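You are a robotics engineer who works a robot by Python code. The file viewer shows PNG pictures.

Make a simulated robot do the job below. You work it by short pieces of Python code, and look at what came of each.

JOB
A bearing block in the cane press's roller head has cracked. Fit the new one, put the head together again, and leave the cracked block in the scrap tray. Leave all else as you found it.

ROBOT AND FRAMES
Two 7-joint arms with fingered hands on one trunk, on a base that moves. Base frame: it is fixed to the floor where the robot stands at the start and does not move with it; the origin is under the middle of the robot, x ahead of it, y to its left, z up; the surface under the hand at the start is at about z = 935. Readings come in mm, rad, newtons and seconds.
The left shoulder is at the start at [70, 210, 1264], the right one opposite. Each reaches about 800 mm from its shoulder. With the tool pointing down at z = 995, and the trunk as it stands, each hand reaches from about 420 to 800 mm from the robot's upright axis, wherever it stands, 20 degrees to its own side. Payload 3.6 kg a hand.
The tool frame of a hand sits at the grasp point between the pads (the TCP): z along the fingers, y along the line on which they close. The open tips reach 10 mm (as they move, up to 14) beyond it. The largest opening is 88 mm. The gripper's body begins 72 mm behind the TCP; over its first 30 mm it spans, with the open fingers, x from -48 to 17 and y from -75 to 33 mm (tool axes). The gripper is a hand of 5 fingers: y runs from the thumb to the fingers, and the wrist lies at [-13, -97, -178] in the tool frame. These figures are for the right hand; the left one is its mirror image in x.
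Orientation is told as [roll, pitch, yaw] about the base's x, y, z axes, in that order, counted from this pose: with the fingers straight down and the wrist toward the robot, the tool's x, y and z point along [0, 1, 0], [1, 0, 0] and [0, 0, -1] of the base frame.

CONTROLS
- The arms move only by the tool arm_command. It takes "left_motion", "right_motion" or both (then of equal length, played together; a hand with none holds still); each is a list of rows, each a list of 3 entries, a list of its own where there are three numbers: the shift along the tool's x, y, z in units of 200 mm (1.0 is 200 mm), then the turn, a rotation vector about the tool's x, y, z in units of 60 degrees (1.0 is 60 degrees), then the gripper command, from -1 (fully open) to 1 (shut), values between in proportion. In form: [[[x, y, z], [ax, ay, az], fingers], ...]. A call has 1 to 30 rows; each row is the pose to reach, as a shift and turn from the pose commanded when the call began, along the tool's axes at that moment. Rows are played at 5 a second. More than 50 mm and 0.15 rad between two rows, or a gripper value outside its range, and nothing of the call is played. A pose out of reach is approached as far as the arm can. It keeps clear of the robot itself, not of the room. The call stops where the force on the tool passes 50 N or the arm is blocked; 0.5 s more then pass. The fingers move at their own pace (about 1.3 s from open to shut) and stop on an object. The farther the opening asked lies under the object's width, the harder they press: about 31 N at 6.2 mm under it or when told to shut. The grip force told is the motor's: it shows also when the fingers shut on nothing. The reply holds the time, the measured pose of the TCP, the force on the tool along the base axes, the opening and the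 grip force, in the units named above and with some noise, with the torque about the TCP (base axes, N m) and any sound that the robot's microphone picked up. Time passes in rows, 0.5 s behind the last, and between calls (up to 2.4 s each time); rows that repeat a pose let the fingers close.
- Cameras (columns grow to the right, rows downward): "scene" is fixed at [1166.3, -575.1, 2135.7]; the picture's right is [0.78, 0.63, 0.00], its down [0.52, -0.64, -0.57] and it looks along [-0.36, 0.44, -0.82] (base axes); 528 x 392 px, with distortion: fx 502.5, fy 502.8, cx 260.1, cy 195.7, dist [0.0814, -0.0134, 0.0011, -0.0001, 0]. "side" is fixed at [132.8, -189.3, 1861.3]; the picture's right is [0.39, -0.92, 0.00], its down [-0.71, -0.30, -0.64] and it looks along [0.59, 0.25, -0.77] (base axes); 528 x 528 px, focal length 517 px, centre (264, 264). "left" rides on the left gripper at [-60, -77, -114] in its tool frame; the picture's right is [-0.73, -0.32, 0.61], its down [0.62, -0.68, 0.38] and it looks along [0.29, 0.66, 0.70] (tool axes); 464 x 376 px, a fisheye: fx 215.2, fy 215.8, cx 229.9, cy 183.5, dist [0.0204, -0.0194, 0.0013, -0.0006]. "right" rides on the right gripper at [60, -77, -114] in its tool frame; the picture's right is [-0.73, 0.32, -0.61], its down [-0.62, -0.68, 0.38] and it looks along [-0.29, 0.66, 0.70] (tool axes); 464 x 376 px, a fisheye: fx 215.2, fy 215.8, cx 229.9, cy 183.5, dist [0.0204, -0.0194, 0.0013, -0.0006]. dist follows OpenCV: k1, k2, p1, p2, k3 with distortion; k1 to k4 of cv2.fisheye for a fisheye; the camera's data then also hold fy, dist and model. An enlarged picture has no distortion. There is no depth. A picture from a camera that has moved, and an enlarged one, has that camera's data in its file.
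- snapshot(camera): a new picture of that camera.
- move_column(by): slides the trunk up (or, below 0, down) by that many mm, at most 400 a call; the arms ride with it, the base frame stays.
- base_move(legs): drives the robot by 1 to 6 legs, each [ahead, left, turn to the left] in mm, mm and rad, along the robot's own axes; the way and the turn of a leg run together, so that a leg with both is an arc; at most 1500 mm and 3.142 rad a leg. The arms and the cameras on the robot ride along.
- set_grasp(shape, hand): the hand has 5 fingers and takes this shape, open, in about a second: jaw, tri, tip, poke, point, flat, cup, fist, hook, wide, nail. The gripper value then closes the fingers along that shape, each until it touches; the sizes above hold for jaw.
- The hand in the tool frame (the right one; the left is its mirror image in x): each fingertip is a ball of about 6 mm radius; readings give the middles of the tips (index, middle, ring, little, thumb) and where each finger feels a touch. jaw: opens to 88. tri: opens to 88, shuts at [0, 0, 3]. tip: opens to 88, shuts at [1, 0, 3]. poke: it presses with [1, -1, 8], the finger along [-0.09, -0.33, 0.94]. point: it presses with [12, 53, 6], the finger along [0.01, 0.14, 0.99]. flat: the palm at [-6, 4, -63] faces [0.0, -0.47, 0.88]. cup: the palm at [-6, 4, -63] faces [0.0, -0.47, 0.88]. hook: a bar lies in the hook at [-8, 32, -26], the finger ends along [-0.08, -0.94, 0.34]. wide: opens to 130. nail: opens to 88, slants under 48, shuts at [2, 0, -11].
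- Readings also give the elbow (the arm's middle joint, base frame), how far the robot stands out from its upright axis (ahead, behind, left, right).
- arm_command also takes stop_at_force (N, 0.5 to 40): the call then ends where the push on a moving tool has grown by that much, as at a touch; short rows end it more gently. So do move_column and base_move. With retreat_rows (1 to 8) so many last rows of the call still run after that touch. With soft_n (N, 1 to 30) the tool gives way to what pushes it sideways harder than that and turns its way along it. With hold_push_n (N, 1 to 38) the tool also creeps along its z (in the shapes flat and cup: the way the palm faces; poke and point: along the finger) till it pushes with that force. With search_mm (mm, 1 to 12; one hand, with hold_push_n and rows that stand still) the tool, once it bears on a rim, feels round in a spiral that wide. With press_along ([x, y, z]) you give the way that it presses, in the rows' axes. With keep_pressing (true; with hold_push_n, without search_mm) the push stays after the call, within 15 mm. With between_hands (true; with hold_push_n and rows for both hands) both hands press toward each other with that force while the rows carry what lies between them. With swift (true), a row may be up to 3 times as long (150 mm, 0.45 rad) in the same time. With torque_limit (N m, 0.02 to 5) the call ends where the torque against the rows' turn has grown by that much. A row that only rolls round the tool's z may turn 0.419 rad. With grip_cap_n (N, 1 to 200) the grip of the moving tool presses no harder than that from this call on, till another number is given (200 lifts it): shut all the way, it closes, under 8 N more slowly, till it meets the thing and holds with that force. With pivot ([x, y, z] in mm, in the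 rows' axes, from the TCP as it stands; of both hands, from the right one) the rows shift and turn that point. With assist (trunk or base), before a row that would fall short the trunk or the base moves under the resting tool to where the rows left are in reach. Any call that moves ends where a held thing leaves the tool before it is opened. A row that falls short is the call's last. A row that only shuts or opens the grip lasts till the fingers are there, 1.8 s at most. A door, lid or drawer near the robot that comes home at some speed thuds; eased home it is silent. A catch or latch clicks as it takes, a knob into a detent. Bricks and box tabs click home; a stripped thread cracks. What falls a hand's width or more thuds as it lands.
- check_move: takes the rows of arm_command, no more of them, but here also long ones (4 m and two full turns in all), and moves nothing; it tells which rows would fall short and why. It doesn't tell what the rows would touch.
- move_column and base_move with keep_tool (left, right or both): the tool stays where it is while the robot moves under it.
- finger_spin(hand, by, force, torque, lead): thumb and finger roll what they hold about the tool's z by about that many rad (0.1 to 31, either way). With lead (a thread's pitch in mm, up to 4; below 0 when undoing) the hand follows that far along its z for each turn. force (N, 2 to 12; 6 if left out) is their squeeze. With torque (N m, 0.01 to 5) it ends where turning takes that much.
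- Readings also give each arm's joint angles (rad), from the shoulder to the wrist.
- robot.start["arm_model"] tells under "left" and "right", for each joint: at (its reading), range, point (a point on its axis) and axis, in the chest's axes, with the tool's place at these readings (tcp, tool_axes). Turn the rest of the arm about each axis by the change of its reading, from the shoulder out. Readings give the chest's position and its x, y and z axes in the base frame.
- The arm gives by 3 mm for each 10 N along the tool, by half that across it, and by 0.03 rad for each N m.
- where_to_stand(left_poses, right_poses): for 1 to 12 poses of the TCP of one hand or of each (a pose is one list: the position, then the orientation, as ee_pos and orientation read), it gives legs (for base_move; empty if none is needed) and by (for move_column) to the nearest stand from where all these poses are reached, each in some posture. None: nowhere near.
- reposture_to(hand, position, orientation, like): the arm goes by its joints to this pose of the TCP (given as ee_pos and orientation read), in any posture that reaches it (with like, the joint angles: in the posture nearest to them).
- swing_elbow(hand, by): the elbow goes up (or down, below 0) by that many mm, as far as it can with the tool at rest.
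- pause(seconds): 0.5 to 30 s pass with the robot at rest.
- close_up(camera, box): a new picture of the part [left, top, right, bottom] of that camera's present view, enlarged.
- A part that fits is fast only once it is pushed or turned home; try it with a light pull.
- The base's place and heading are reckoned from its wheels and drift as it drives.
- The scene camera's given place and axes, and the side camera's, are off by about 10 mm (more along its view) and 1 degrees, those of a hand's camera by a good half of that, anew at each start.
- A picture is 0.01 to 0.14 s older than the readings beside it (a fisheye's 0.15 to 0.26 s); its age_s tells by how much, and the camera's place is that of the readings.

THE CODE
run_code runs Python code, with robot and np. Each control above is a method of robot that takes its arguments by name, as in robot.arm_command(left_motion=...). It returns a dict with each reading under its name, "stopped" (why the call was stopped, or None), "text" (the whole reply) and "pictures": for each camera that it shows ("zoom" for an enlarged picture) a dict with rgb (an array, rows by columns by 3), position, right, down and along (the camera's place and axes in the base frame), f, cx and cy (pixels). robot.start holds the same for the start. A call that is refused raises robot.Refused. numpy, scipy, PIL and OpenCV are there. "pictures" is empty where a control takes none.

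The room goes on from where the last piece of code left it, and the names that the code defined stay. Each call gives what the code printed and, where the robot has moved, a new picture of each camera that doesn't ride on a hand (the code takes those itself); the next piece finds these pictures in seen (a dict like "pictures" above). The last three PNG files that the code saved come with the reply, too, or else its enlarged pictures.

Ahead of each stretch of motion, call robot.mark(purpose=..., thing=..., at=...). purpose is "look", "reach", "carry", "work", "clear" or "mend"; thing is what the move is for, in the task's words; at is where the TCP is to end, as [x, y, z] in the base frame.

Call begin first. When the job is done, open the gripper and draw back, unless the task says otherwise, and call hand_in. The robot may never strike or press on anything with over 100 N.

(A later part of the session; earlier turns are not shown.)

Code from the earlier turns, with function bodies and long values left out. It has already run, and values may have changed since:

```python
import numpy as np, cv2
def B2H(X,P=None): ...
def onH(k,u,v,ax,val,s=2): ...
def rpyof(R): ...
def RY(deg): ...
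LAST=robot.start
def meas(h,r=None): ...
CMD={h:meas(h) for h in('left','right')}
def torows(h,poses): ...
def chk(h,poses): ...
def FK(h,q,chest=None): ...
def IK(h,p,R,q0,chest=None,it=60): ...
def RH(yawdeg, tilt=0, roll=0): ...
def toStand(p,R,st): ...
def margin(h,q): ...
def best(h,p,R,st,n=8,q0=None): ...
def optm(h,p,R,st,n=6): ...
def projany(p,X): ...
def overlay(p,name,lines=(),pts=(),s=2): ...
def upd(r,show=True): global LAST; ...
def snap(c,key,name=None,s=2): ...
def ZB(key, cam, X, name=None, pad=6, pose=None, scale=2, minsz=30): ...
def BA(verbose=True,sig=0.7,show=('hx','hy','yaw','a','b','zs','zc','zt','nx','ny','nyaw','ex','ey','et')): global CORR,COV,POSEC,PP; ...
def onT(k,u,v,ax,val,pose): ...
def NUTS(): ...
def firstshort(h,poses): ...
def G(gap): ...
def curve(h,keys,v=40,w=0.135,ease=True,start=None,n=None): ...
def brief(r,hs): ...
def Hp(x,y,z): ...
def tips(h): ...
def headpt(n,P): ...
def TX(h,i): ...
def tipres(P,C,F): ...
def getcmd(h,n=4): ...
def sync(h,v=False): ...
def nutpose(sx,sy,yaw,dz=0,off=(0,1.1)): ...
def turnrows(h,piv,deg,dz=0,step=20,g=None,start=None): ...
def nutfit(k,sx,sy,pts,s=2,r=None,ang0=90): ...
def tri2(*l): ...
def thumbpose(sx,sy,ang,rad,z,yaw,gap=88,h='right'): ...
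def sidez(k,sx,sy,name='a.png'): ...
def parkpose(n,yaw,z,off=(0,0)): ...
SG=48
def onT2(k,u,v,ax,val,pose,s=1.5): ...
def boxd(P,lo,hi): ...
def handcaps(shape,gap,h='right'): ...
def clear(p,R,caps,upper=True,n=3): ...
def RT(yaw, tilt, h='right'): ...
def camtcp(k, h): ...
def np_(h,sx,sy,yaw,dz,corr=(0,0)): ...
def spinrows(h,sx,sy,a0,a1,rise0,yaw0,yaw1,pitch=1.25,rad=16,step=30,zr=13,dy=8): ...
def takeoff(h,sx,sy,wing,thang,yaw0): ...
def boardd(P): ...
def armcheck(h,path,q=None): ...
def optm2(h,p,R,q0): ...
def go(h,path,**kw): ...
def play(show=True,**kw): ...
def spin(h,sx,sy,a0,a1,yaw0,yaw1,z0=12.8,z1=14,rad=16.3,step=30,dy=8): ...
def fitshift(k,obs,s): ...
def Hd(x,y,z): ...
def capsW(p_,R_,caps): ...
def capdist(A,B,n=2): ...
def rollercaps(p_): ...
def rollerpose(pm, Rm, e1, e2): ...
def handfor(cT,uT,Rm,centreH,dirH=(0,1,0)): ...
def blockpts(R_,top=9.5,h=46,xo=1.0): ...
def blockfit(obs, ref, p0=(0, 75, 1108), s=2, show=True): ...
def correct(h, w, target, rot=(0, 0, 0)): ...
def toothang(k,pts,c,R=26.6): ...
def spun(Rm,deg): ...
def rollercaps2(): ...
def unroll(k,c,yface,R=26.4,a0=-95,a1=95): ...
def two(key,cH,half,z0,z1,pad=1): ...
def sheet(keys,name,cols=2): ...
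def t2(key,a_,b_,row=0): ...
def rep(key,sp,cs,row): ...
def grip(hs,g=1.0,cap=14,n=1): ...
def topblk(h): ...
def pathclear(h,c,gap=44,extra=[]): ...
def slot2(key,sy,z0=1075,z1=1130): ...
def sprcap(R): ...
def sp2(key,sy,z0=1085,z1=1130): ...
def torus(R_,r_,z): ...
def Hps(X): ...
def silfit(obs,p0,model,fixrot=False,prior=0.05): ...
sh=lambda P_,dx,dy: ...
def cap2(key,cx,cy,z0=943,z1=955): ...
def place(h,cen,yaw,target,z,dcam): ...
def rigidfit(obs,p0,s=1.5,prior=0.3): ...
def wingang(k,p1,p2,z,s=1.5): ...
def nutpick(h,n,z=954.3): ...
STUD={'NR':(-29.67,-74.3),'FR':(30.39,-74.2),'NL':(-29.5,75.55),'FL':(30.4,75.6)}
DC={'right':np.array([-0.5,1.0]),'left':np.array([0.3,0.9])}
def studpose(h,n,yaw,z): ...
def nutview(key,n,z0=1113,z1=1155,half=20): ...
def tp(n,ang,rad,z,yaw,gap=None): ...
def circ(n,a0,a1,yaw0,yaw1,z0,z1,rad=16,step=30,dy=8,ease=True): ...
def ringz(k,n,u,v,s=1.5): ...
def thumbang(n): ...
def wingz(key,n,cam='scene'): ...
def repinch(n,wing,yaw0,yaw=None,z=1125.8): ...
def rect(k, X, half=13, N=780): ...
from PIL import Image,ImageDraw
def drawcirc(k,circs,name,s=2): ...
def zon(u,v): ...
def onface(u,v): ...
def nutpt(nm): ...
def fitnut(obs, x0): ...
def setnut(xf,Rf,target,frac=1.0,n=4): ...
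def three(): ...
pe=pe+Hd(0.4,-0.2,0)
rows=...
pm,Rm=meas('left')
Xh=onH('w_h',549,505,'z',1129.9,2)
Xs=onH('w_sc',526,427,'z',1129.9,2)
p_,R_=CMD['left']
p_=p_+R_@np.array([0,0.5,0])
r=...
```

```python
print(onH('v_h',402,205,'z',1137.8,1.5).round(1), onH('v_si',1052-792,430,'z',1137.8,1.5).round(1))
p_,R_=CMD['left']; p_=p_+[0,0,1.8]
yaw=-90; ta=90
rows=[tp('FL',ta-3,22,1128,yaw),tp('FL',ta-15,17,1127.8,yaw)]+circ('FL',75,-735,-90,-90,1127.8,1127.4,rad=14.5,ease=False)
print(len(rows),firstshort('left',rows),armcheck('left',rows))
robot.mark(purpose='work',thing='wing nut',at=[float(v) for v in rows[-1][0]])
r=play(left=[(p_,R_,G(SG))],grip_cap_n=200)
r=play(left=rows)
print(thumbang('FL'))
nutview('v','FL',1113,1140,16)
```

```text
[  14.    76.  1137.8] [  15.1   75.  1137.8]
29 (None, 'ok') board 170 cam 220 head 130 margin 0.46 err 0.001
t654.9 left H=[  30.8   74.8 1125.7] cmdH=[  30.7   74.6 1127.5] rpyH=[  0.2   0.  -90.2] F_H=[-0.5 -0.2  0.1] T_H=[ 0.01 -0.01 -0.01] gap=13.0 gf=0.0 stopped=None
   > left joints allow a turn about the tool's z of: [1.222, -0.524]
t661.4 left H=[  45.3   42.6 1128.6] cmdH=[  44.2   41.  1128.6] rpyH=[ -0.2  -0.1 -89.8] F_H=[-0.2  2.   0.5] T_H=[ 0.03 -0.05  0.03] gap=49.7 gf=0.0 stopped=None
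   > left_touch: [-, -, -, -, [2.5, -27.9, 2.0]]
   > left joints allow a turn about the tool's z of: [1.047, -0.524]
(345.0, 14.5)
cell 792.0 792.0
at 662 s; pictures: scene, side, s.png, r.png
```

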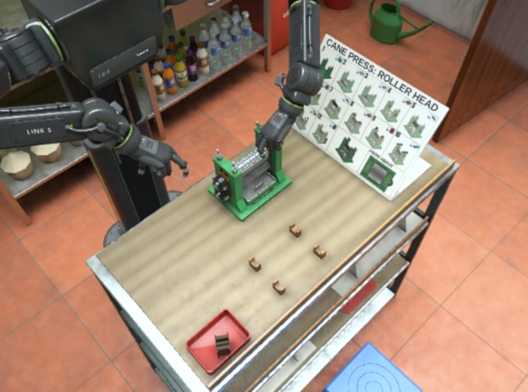

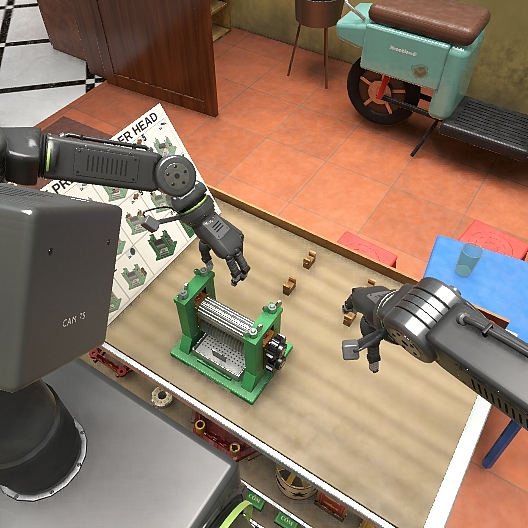

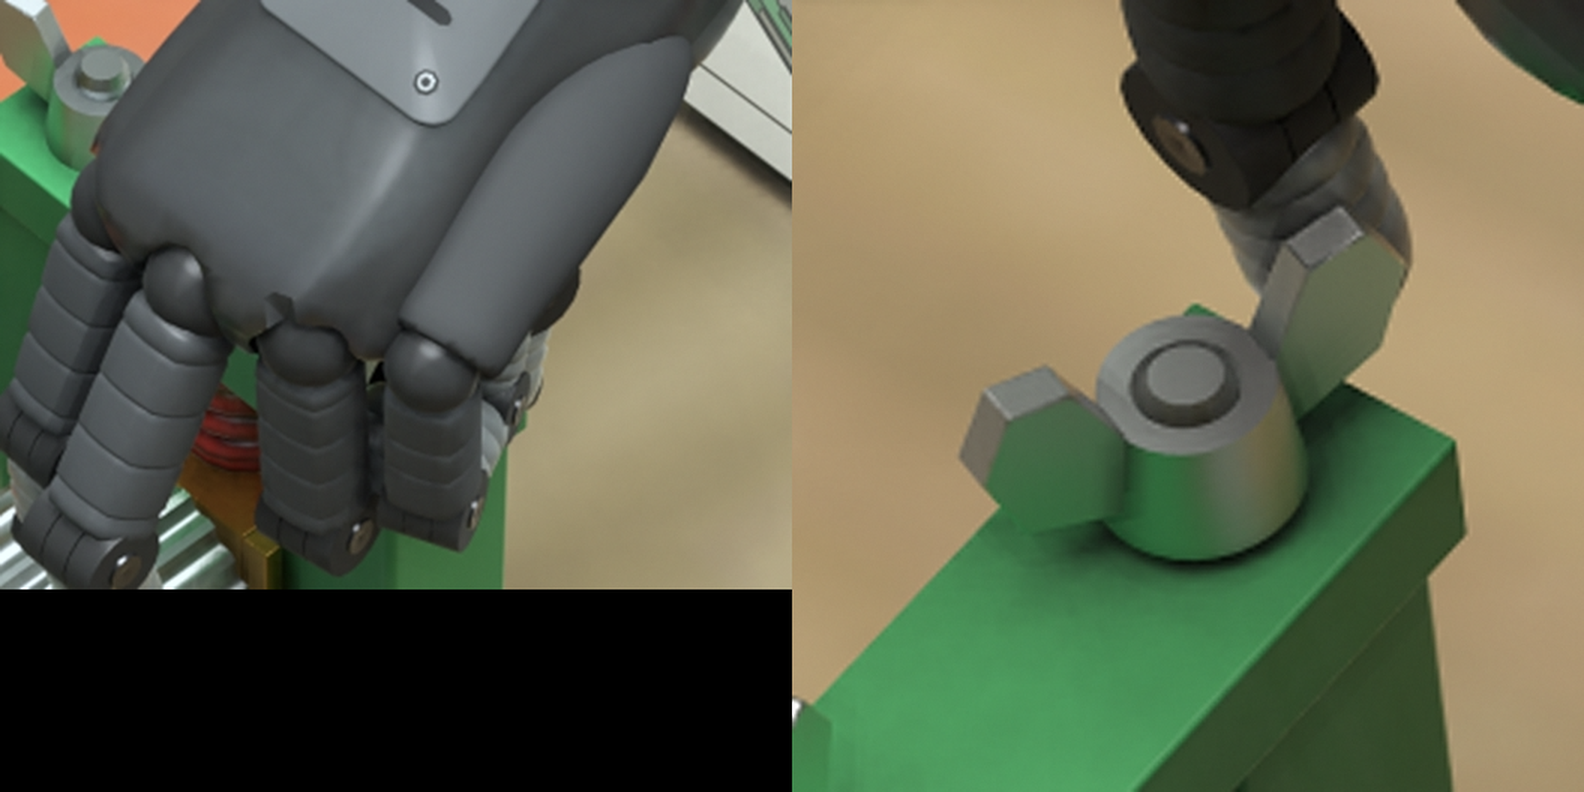

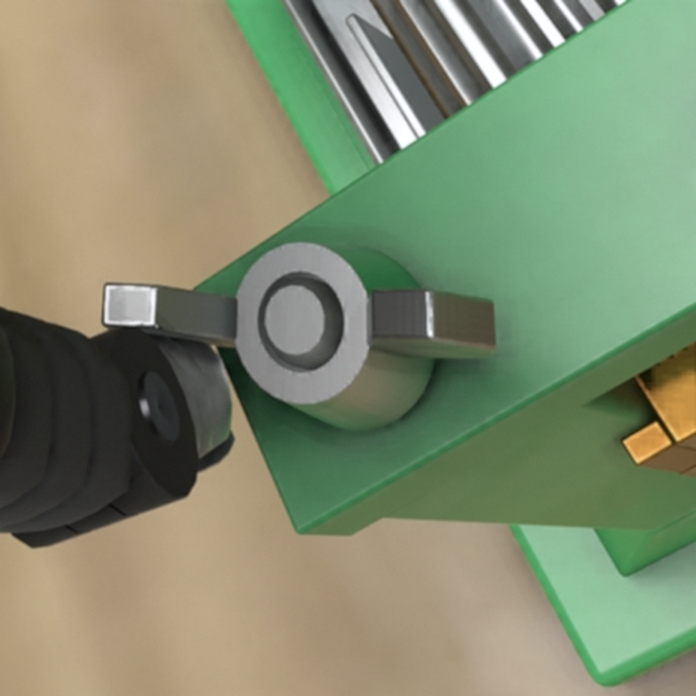

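```python
print(ringz('v_si','FL',1187-792,384),ringz('v_si','FL',1184-792,377))
print(wingang('v_si',(1351-792,221),(993-792,403),1135.3))
print(wingang('v_h',(106,305),(431,315),1135.3))
```

```text
(1127.16, array([-5. ,  0.7])) (1128.04, array([-3.1,  0.4]))
(-22.3, array([  30.9,   75.9, 1135.3]), 15.8)
(-30.5, array([  31.2,   75.6, 1135.3]), 16.0)
at 662 s; pictures: none, as the robot has not moved
```

```python
k=19; w_=np.ones(k+1); w_[0]=w_[-1]=.5; u=np.cumsum(w_)/w_.sum()
rows=[tp('FL',-735-570*t,14.5,1127.4-0.4*t,-90+8*max(0,i-13)) for i,t in enumerate(u)]
print(len(rows),firstshort('left',rows),armcheck('left',rows))
cp=handcaps('tri',48,'left')
def capdist(p,R,X):
    best=1e9
    for c in cp:
        A_,B_,rr=c[0],c[1],c[2]; A_=p+R@np.array(A_); B_=p+R@np.array(B_); d=B_-A_; t=np.clip((X-A_)@d/max(d@d,1e-9),0,1); best=min(best,np.linalg.norm(A_+t*d-X)-rr)
    return best
NLW=[Hp(-29+r_*np.cos(np.radians(12)),75.2+r_*np.sin(np.radians(12)),1124.94+z_) for r_,z_ in((10.6,7.6),(15.6,8.3),(18.7,3))]
print([round(min(capdist(p,R,X) for X in NLW)) for p,R,g in rows])
```

```text
20 (None, 'ok') board 170 cam 226 head 130 margin 0.23 err 0.001
Traceback (most recent call last):
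  File "code286", line 11, in <module>
    print([round(min(capdist(p,R,X) for X in NLW)) for p,R,g in rows])
                 ~~~^^^^^^^^^^^^^^^^^^^^^^^^^^^^^
  File "code286", line 11, in <genexpr>
    print([round(min(capdist(p,R,X) for X in NLW)) for p,R,g in rows])
                     ~~~~~~~^^^^^^^
  File "code286", line 8, in capdist
    A_,B_,rr=c[0],c[1],c[2]; A_=p+R@np.array(A_); B_=p+R@np.array(B_); d=B_-A_; t=np.clip((X-A_)@d/max(d@d,1e-9),0,1); best=min(best,np.linalg.norm(A_+t*d-X)-rr)
                                  ~^~~~~~~~~~~~~
numpy._core._exceptions._UFuncNoLoopError: ufunc 'matmul' did not contain a loop with signature matching types (dtype('float64'), dtype('<U5')) -> None
at 662 s; pictures: scene, side
```

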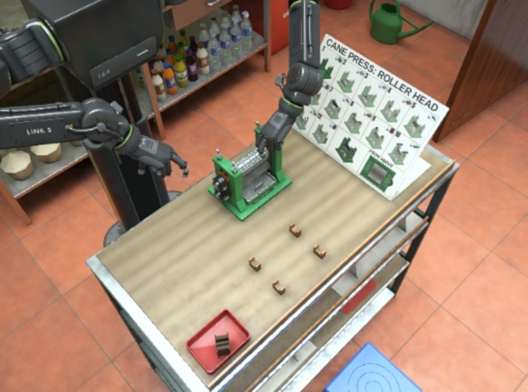

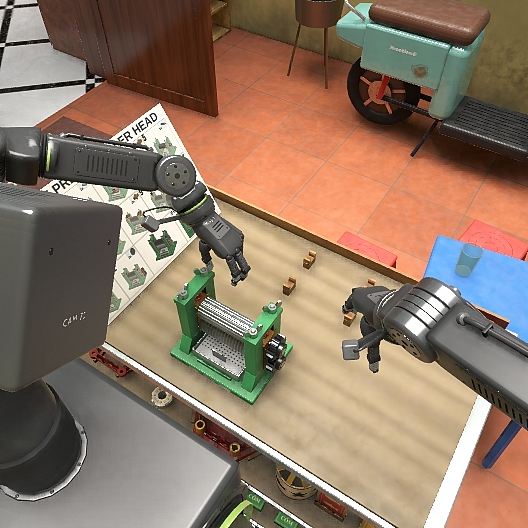

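```python
print(cp[:3])
def capdist(p,R,X):
    best=1e9
    for c in cp:
        c=[x for x in c if not isinstance(x,str)]
        A_,B_,rr=c[0],c[1],c[2]; A_=p+R@np.array(A_); B_=p+R@np.array(B_); d=B_-A_; t=np.clip((X-A_)@d/max(d@d,1e-9),0,1); best=min(best,np.linalg.norm(A_+t*d-X)-rr)
    return best
print([round(min(capdist(p,R,X) for X in NLW)) for p,R,g in rows])
```

```text
[('thumb', array([ -0. , -30. ,   2.4]), array([ -0. , -31.8, -16. ]), 7), ('thumb2', array([ -0. , -31.8, -16. ]), array([ -0. , -31.5, -40. ]), 8), ('thenar', array([ -0. , -31.5, -40. ]), array([ -3., -35., -70.]), 12)]
[48, 44, 38, 31, 24, 20, 21, 28, 35, 42, 47, 49, 48, 44, 38, 31, 24, 20, 22, 25]
at 662 s; pictures: none, as the robot has not moved
```

```python
robot.mark(purpose='work',thing='wing nut',at=[float(v) for v in rows[-1][0]])
r=play(left=rows)
print(thumbang('FL'))
nutview('v','FL',1113,1140,16)
```

```text
t667.0 left H=[  44.1   64.2 1126.8] cmdH=[  42.9   65.  1128.2] rpyH=[ -0.4   0.3 -42. ] F_H=[-0.7  0.5  0.3] T_H=[-0.03 -0.    0.04] gap=53.8 gf=0.1 stopped=None
   > left_touch: [-, -, -, -, [-5.1, -35.2, -2.4]]
   > left joints allow a turn about the tool's z of: [0.0, -2.618]
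(135.0, 14.5)
cell 792.0 792.0
at 667 s; pictures: scene, side, s.png, r.png
```

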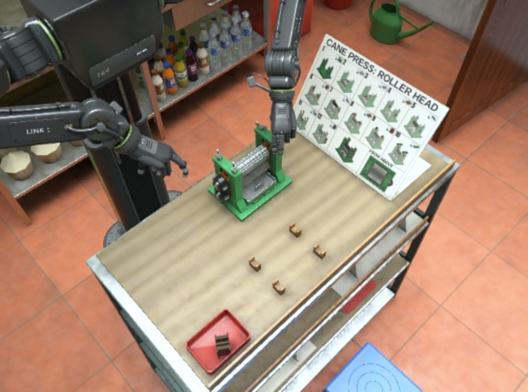

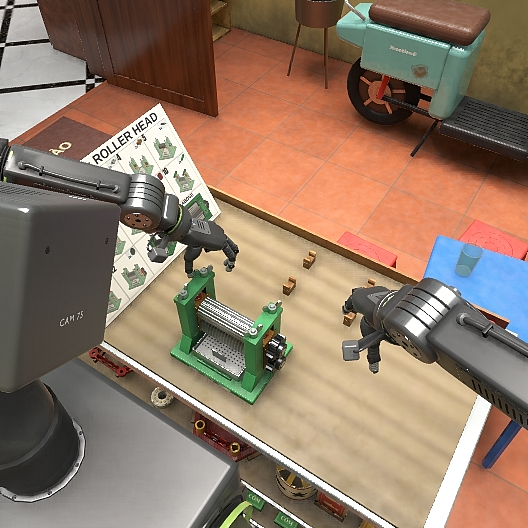

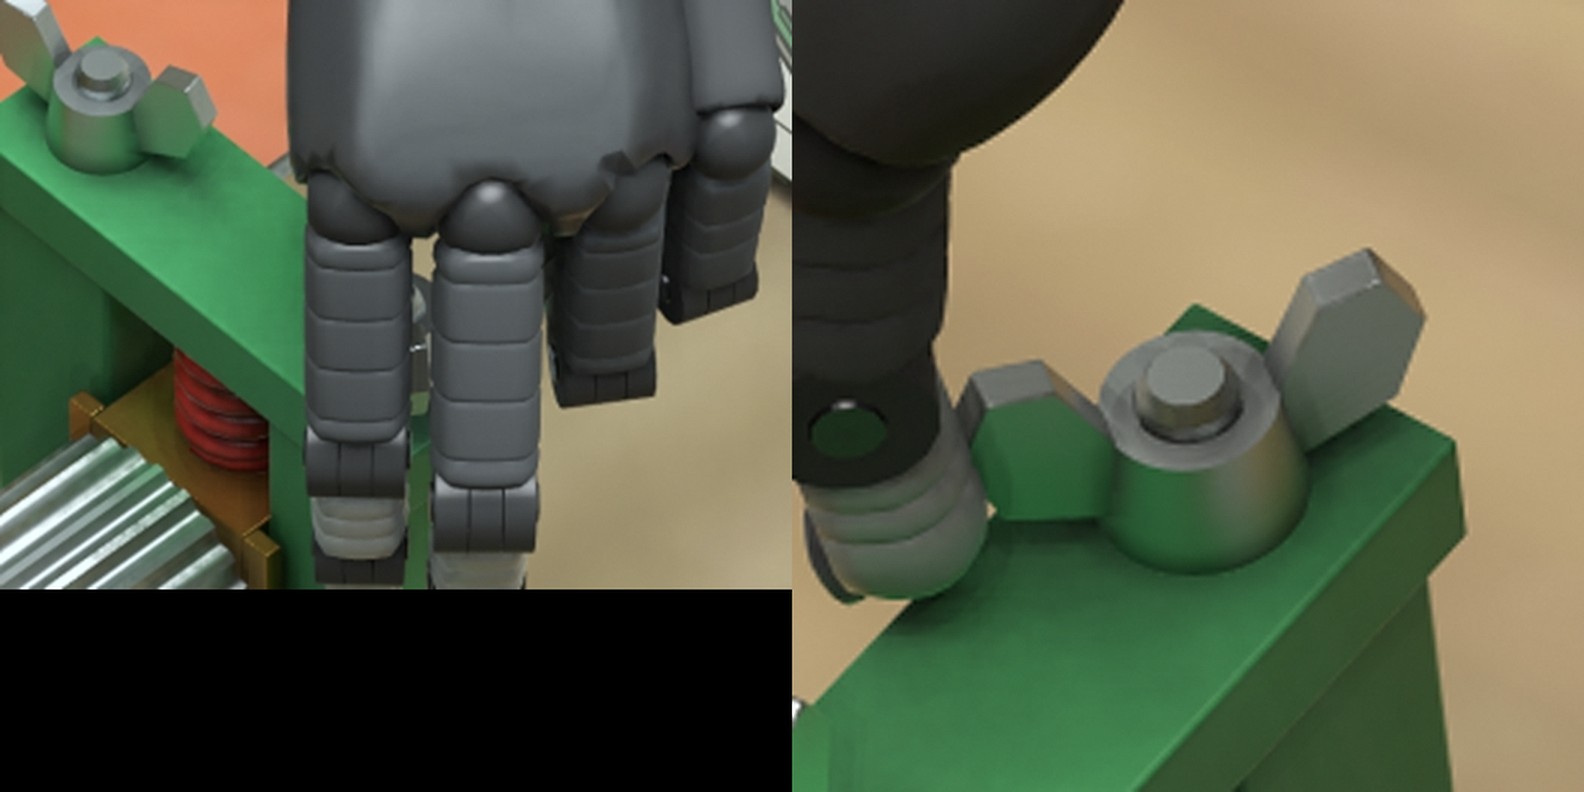

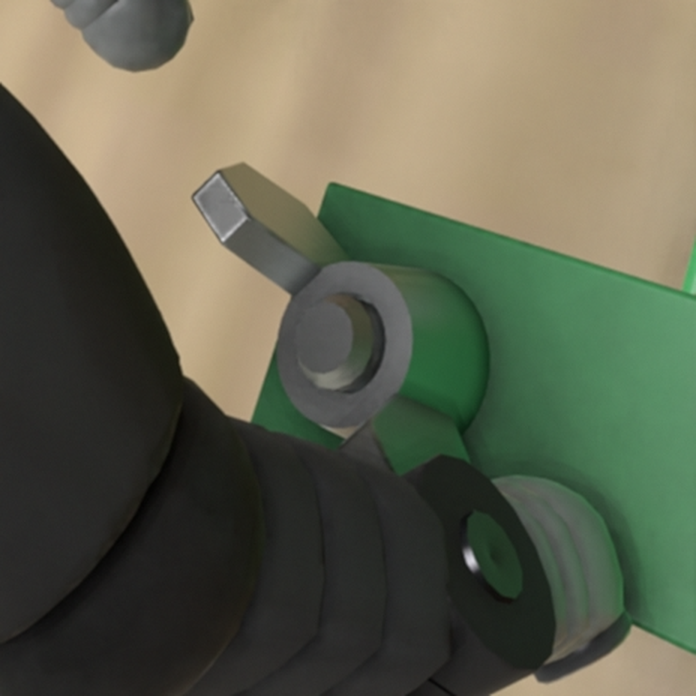

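```python
print(ringz('v_si','FL',1190-792,400),ringz('v_si','FL',1183-792,376))
print(wingang('v_si',(1376-792,265),(978-792,391),1133.5))
print(onH('v_h',206,184,'z',1133.5,1.5),onH('v_h',345,345,'z',1125.2,1.5))
print(LAST['left_fingertips'],np.round(LAST['left_joint angles'],2))
pm,Rm=meas('left'); t_=B2H(pm+Rm@np.array(LAST['left_fingertips'][4]))[:2]-(np.array(STUD['FL'])-DC['left']); print(np.degrees(np.arctan2(t_[1],t_[0])),np.hypot(*t_))
print([j['range'] for j in robot.start['arm_model']['left']['joints']] if 'joints' in robot.start['arm_model']['left'] else robot.start['arm_model']['left'])
```

```text
(1125.21, array([-5.7,  0.8])) (1128.17, array([-2.2,  0.3]))
(-34.2, array([  30.9,   75.6, 1133.5]), 16.0)
[  44.43   67.95 1133.5 ] [  30.35   77.15 1125.2 ]
[[-7.2, 29.7, 2.2], [7.4, 30.1, 2.5], [20.7, -5.9, -46.6], [30.1, -6.9, -51.7], [-6.1, -39.4, 2.4]] [ 1.8   1.05 -2.15  2.02  1.27 -0.56  0.38]
149.72951618087959 22.486974007472906
{'at': [-0.01728, 2.06368, 0.27105, 2.23926, 1.61775, -0.98663, 0.88488], 'range': [[-1.15192, 2.96706], [-0.40143, 2.56563], [-2.56563, 2.56563], [0.03491, 2.51327], [-2.86234, 2.86234], [-1.41372, 1.41372], [-3.00197, 3.00197]], 'point': [[67.1, 141.5, 0.4], [67.1, 209.4, 0.4], [67.7, 290.5, 44.0], [97.4, 475.9, 152.2], [185.3, 433.6, 155.8], [334.7, 305.8, 132.1], [368.0, 305.8, 88.3]], 'axis': [[0.0, -1.0, -0.0007], [0.9999, 0.0, -0.015], [-0.0071, -0.8807, -0.4736], [0.255, 0.4564, -0.8525], [-0.7545, 0.6453, 0.1199], [-0.6161, -0.6333, -0.4684], [-0.6049, -0.0005, 0.7963]], 'slides': [False, False, False, False, False, False, False], 'tcp': [432.3, 293.3, -45.4], 'tool_axes': [[-0.0003, 1.0, 0.0004], [1.0, 0.0003, 0.0038], [0.0038, 0.0004, -1.0]]}
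at 667 s; pictures: none, as the robot has not moved
```

```python
rows,yw=repinch('FL',146,-42,yaw=44)
tr=turnrows('left',(1,0),-150,0,step=9,g=1.0,start=rows[-1][:2])
print(len(rows),len(tr),firstshort('left',rows),armcheck('left',rows))
print(firstshort('left',rows+tr),armcheck('left',rows+tr))
print([round(min(capdist(p,R,X) for X in NLW)) for p,R,g in rows], [round(-g,2) for p,R,g in rows])
print([B2H(p).round(1) for p,R,g in rows])
```

```text
11 18 (None, 'ok') board 174 cam 302 head 124 margin 0.12 err 0.000
(None, 'ok') board 168 cam 199 head 124 margin 0.10 err 0.001
[18, 16, 14, 12, 11, 11, 12, 15, 18, 21, 26] [0.07, 0.04, 0.02, -0.01, -0.03, -0.06, -0.08, -0.11, -0.13, -0.16, -0.27]
[array([  39.6,   65.2, 1128. ]), array([  39.4,   67.4, 1127.8]), array([  38.8,   69.4, 1127.5]), array([  37.9,   71.1, 1127.3]), array([  36.7,   72.5, 1127.1]), array([  35.3,   73.5, 1126.9]), array([  33.9,   74.2, 1126.7]), array([  33.4,   74.9, 1126.5]), array([  32.7,   75.4, 1126.2]), array([  32. ,   75.7, 1126. ]), array([  30.4,   73.7, 1125.8])]
at 667 s; pictures: scene, side
```

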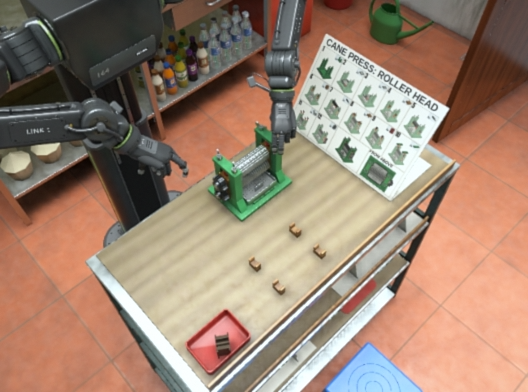

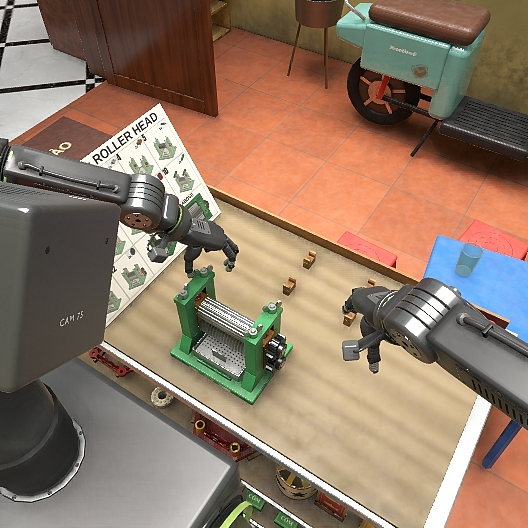

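```python
robot.mark(purpose='reach',thing='wing nut',at=[float(v) for v in rows[-1][0]])
r=play(left=rows)
print(LAST['left_fingertips'])
if r['stopped'] is None and abs(LAST['left_fingertips'][4][0])<2.5:
    r=grip(['left'],1.0,18,n=2); print(LAST['left_fingertips'])
nutview('v','FL',1113,1140,16)
```

```text
t670.0 left H=[  30.9   73.5 1125.6] cmdH=[  30.4   73.7 1125.8] rpyH=[ 0.3  0.1 44.4] F_H=[-0.4 -0.1  0.4] T_H=[ 0.03 -0.05  0.02] gap=30.5 gf=0.0 stopped=None
   > left joints allow a turn about the tool's z of: [1.396, -1.222]
[[-7.9, 22.4, 3.6], [7.1, 21.6, 3.1], [20.7, -5.9, -46.6], [31.4, -5.3, -51.8], [0.2, -22.9, 3.2]]
t671.9 left H=[  30.6   73.2 1125.9] cmdH=[  30.4   73.7 1125.8] rpyH=[ 0.4  0.1 44.2] F_H=[-0.5 -0.2  0.7] T_H=[ 0.   -0.07  0.  ] gap=9.1 gf=12.5 stopped=None
   > left_mean force: [0.37, 0.02, 0.58]
   > left_touch: [[-6.8, 5.6, 3.2], [4.7, 8.4, 6.6], -, -, [-0.1, -5.8, 3.3]]
   > right_mean force: [0.15, -0.08, 0.17]
   > left joints allow a turn about the tool's z of: [1.396, -1.222]
[[-7.4, 10.1, 2.1], [7.6, 10.4, 4.1], [20.9, -5.6, -50.9], [30.2, -5.6, -56.5], [-1.2, -10.3, 1.4]]
cell 792.0 792.0
at 672 s; pictures: scene, side, s.png, r.png
```

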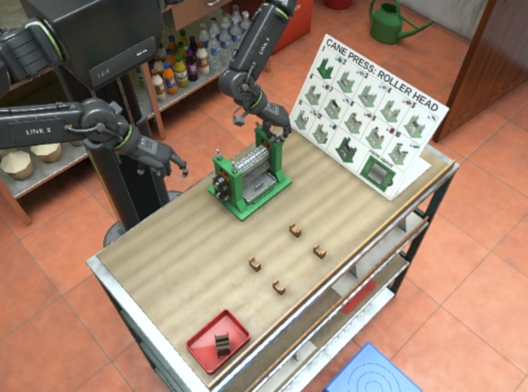

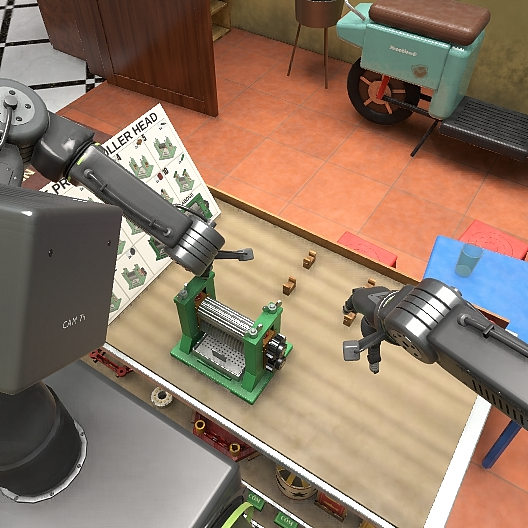

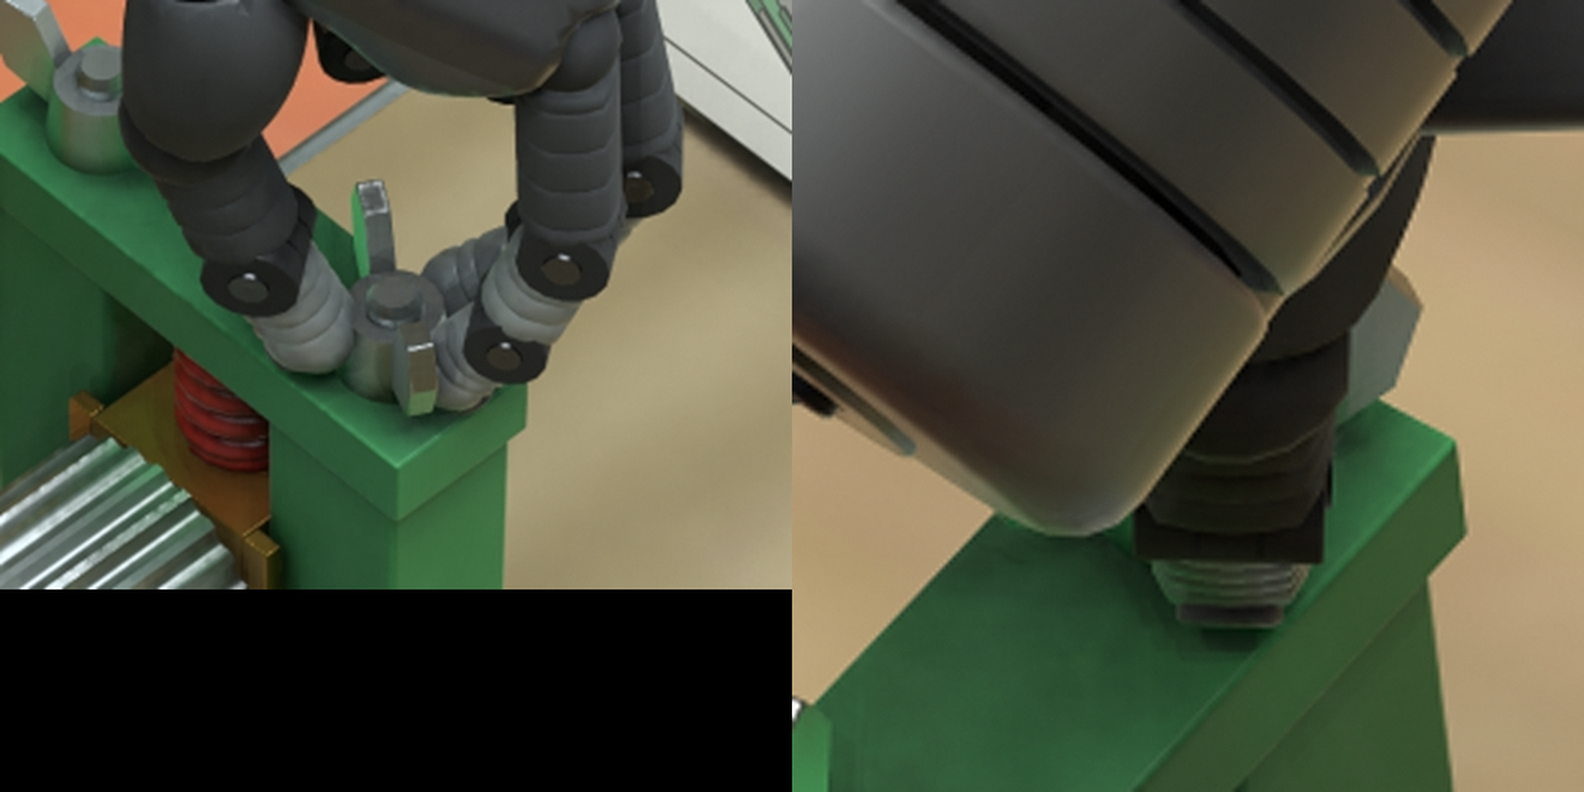

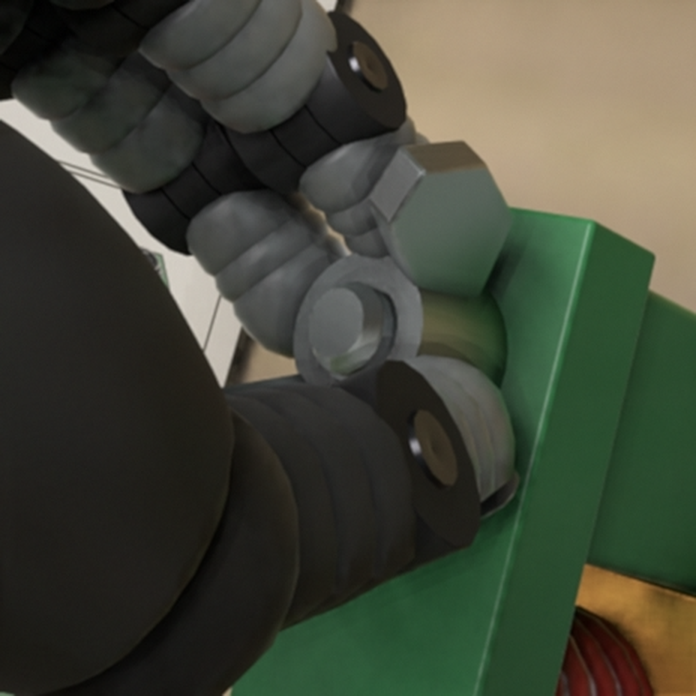

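```python
print(wingang('v_sc',(371,182),(421,343),1133.5))
tr=turnrows('left',(0.6,0.5),-128,0,step=7.5)
robot.mark(purpose='work',thing='wing nut',at=[float(v) for v in tr[-1][0]])
r=play(left=tr,torque_limit=0.33)
sync('left',True); print(LAST['left_fingertips'])
nutview('v','FL',1113,1140,16)
```

```text
(149.0, array([  30.5,   75.8, 1133.5]), 15.4)
t676.4 left H=[  33.5   76.6 1126.7] cmdH=[  29.7   74.9 1125.8] rpyH=[  0.1  -0.6 -83.3] F_H=[11.4  4.4 -1.1] T_H=[-0.02 -0.07  0.23] gap=8.3 gf=17.6 stopped=None
   > left_touch: [[-8.7, 10.5, 2.8], [4.0, 2.3, 7.2], -, -, [1.1, -5.9, 2.4]]
   > left joints allow a turn about the tool's z of: [1.396, -0.524]
sync left cmd-est [  29.3   74.4 1125.6] mine [  29.7   74.9 1125.8] meas [  33.5   76.6 1126.7]
[[-6.5, 10.4, 3.1], [8.5, 4.9, 1.7], [21.2, -4.4, -55.2], [31.6, -4.9, -60.2], [0.6, -7.9, 1.6]]
cell 792.0 792.0
at 676 s; pictures: scene, side, s.png, r.png
```

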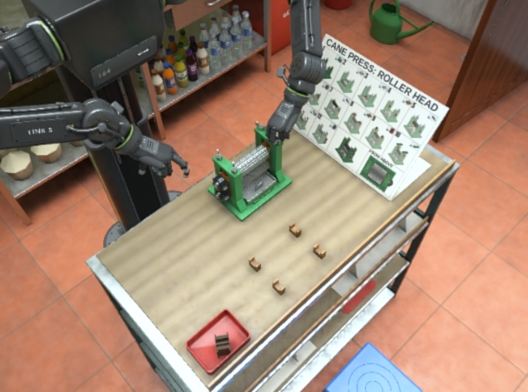

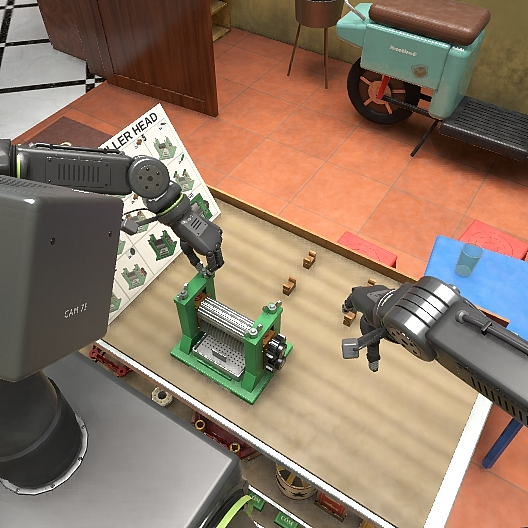

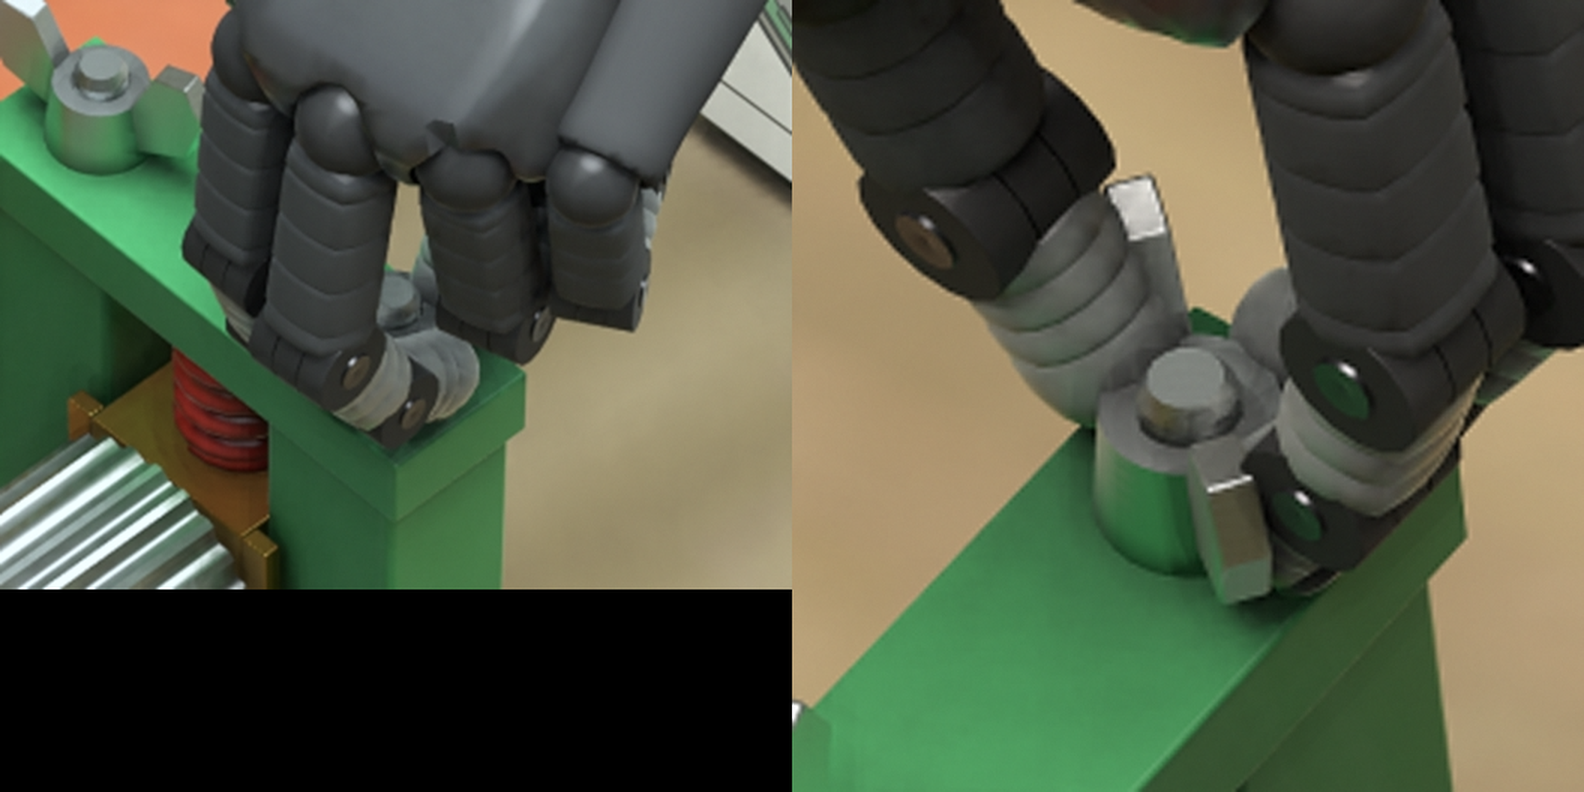

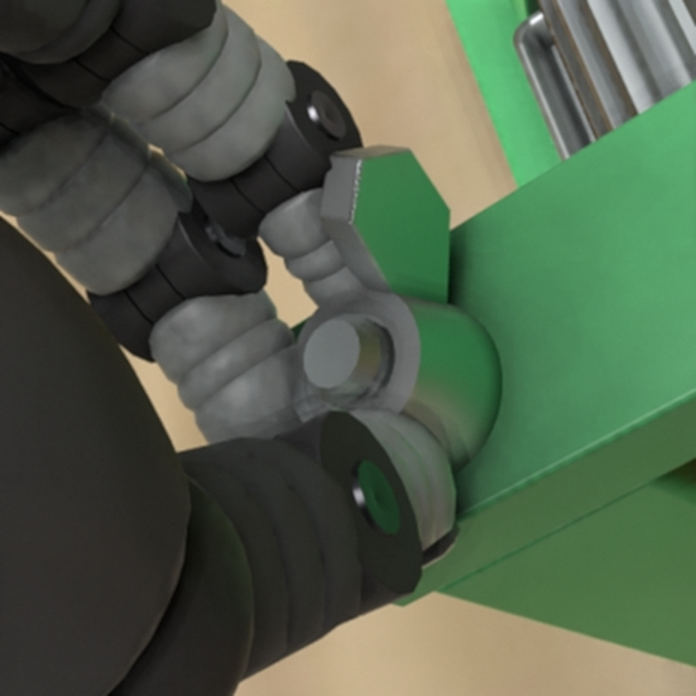

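```python
print(wingang('v_si',(1127-792,178),(1229-792,484),1133.2), ringz('v_si','FL',1189-792,406),ringz('v_si','FL',1185-792,379))
tr=turnrows('left',(0.6,0.5),-18,0,step=5)
tr=[(p+Hd(1.5,0.5,0)*(i+1)/len(tr),R,g) for i,(p,R,g) in enumerate(tr)]
robot.mark(purpose='work',thing='wing nut',at=[float(v) for v in tr[-1][0]])
r=play(left=tr,torque_limit=0.13)
sync('left',True); print(LAST['left_fingertips'])
nutview('v','FL',1113,1140,16)
```

```text
(51.2, array([  30.9,   75.7, 1133.2]), 16.0) (1124.52, array([-3.9,  0.6])) (1127.79, array([-3.8,  0.5]))
t678.0 left H=[  35.3   74.8 1124.2] cmdH=[  31.    75.1 1125.6] rpyH=[  -0.1   -0.6 -101.4] F_H=[ 8.   1.  -0.2] T_H=[-0.03 -0.02  0.33] gap=8.2 gf=18.1 stopped=None
   > left_touch: [[-8.6, 9.7, 3.5], [4.0, 3.1, 6.0], -, -, [0.3, -6.5, 1.8]]
   > left joints allow a turn about the tool's z of: [1.047, -0.873]
sync left cmd-est [  31.3   75.3 1125.6] mine [  31.    75.1 1125.6] meas [  35.3   74.8 1124.2]
[[-7.9, 12.0, 3.0], [7.3, 4.9, 2.0], [21.2, -4.4, -55.2], [31.6, -4.9, -60.2], [-1.9, -7.5, 1.8]]
cell 792.0 792.0
at 678 s; pictures: scene, side, s.png, r.png
```

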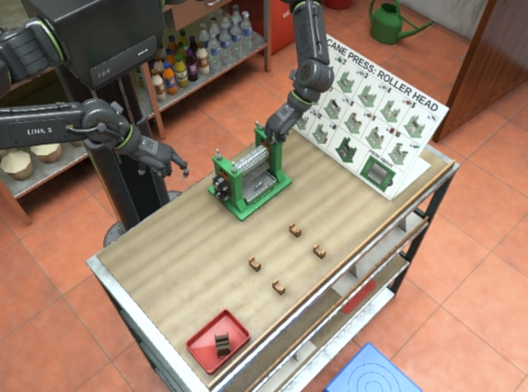

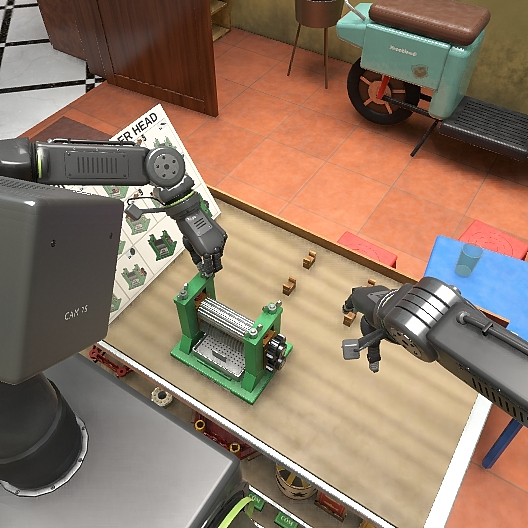

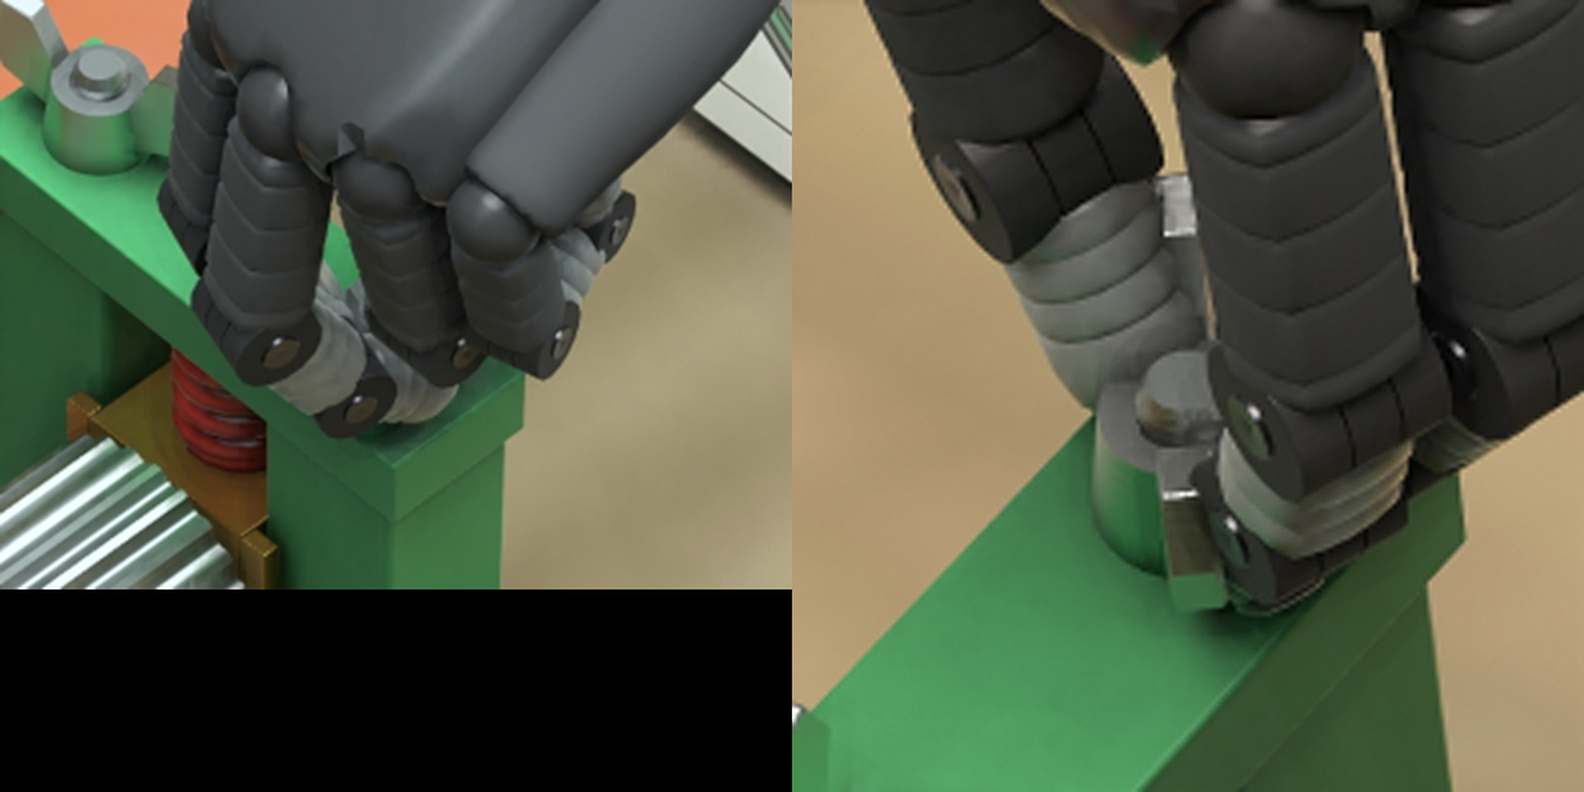

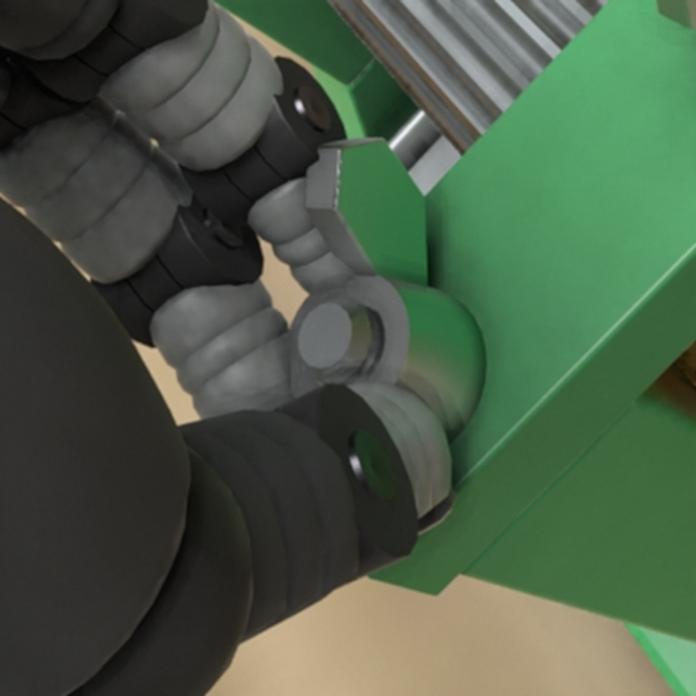

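```python
p_,R_=CMD['left']; p_=p_+Hd(2,0,0)
keys=[(0,0,3,-101,36),(0,0,14,-101,40),(-2,2,34,-99,50),(-10,8,60,-93,62),(-25,20,84,-85,74),(-45,35,101,-77,84),(-64,49,111,-69,88),(-78,59,115,-63,88),(-83,63,116,-60,88)]
rows=[(p_+Hd(x,y,z),RH(yw),G(g)) for x,y,z,yw,g in keys]
print(firstshort('left',rows),armcheck('left',rows),[round(x[2],2) for x in rows],B2H(rows[-1][0]).round())
```

```text
(None, 'ok') board 154 cam 203 head 144 margin 0.29 err 0.001 [0.18, 0.09, -0.14, -0.41, -0.68, -0.91, -1.0, -1.0, -1.0] [ -50.  138. 1242.]
at 678 s; pictures: scene, side
```

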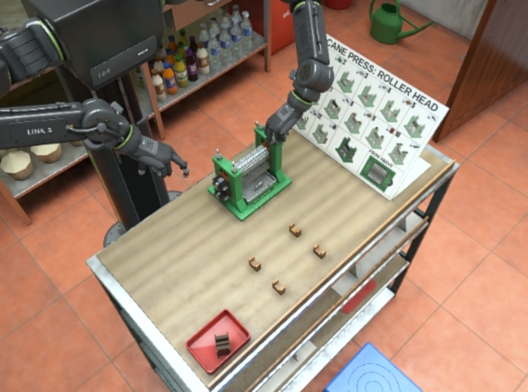

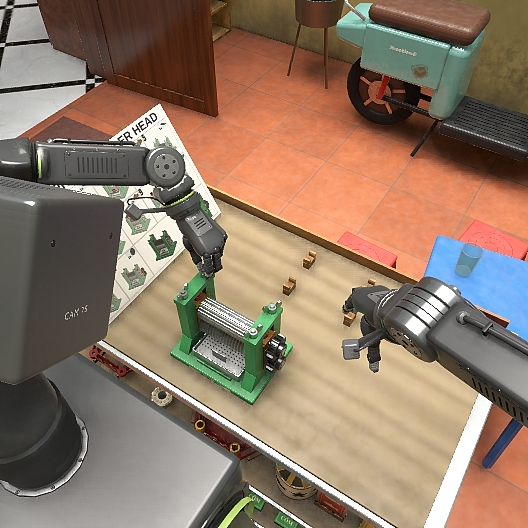

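```python
robot.mark(purpose='clear',thing='wing nut',at=[float(v) for v in rows[-1][0]])
r=play(left=[(p_,R_,G(36))],grip_cap_n=200)
print(LAST['left_fingertips'])
if r['left_finger_gap']<24:
    r=play(left=[(p_,R_,G(36))]); print(LAST['left_fingertips'])
r=play(left=rows)
for c in ('scene','side'): snap(c,c)
ZB('nowL','scene',[Hp(x,75+y,z) for x in(-48,48) for y in(-18,18) for z in(1090,1135)],'a.png',pad=1)
Image.fromarray(np.hstack([rect('c14',(30,75,1125)),rect('nowL',(*STUD['FL'],1125))])).save('b.png')
ZB('fin_si','side',[Hp(x,y,z) for x in(-65,65) for y in(-125,100) for z in(935,1140)],'c.png',pad=1)
```

```text
t679.0 left H=[  32.7   75.5 1125.6] cmdH=[  33.3   75.3 1125.6] rpyH=[  -0.4   -0.4 -102. ] F_H=[0.6 0.3 0.5] T_H=[ 0.   -0.01  0.02] gap=26.5 gf=0.0 stopped=None
   > left joints allow a turn about the tool's z of: [1.047, -0.873]
[[-7.0, 22.2, 3.1], [7.2, 17.8, 2.5], [21.2, -5.6, -52.5], [31.5, -5.2, -57.2], [-0.7, -17.8, 2.3]]
t681.6 left H=[ -48.4  137.3 1243.4] cmdH=[ -49.7  138.3 1241.6] rpyH=[  0.1   0.5 -60.4] F_H=[ 0.5 -0.2  0.4] T_H=[-0.    0.02 -0.02] gap=86.7 gf=0.1 stopped=None
   > left joints allow a turn about the tool's z of: [1.222, -0.873]
at 682 s; pictures: scene, side, a.png, b.png, c.png
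```

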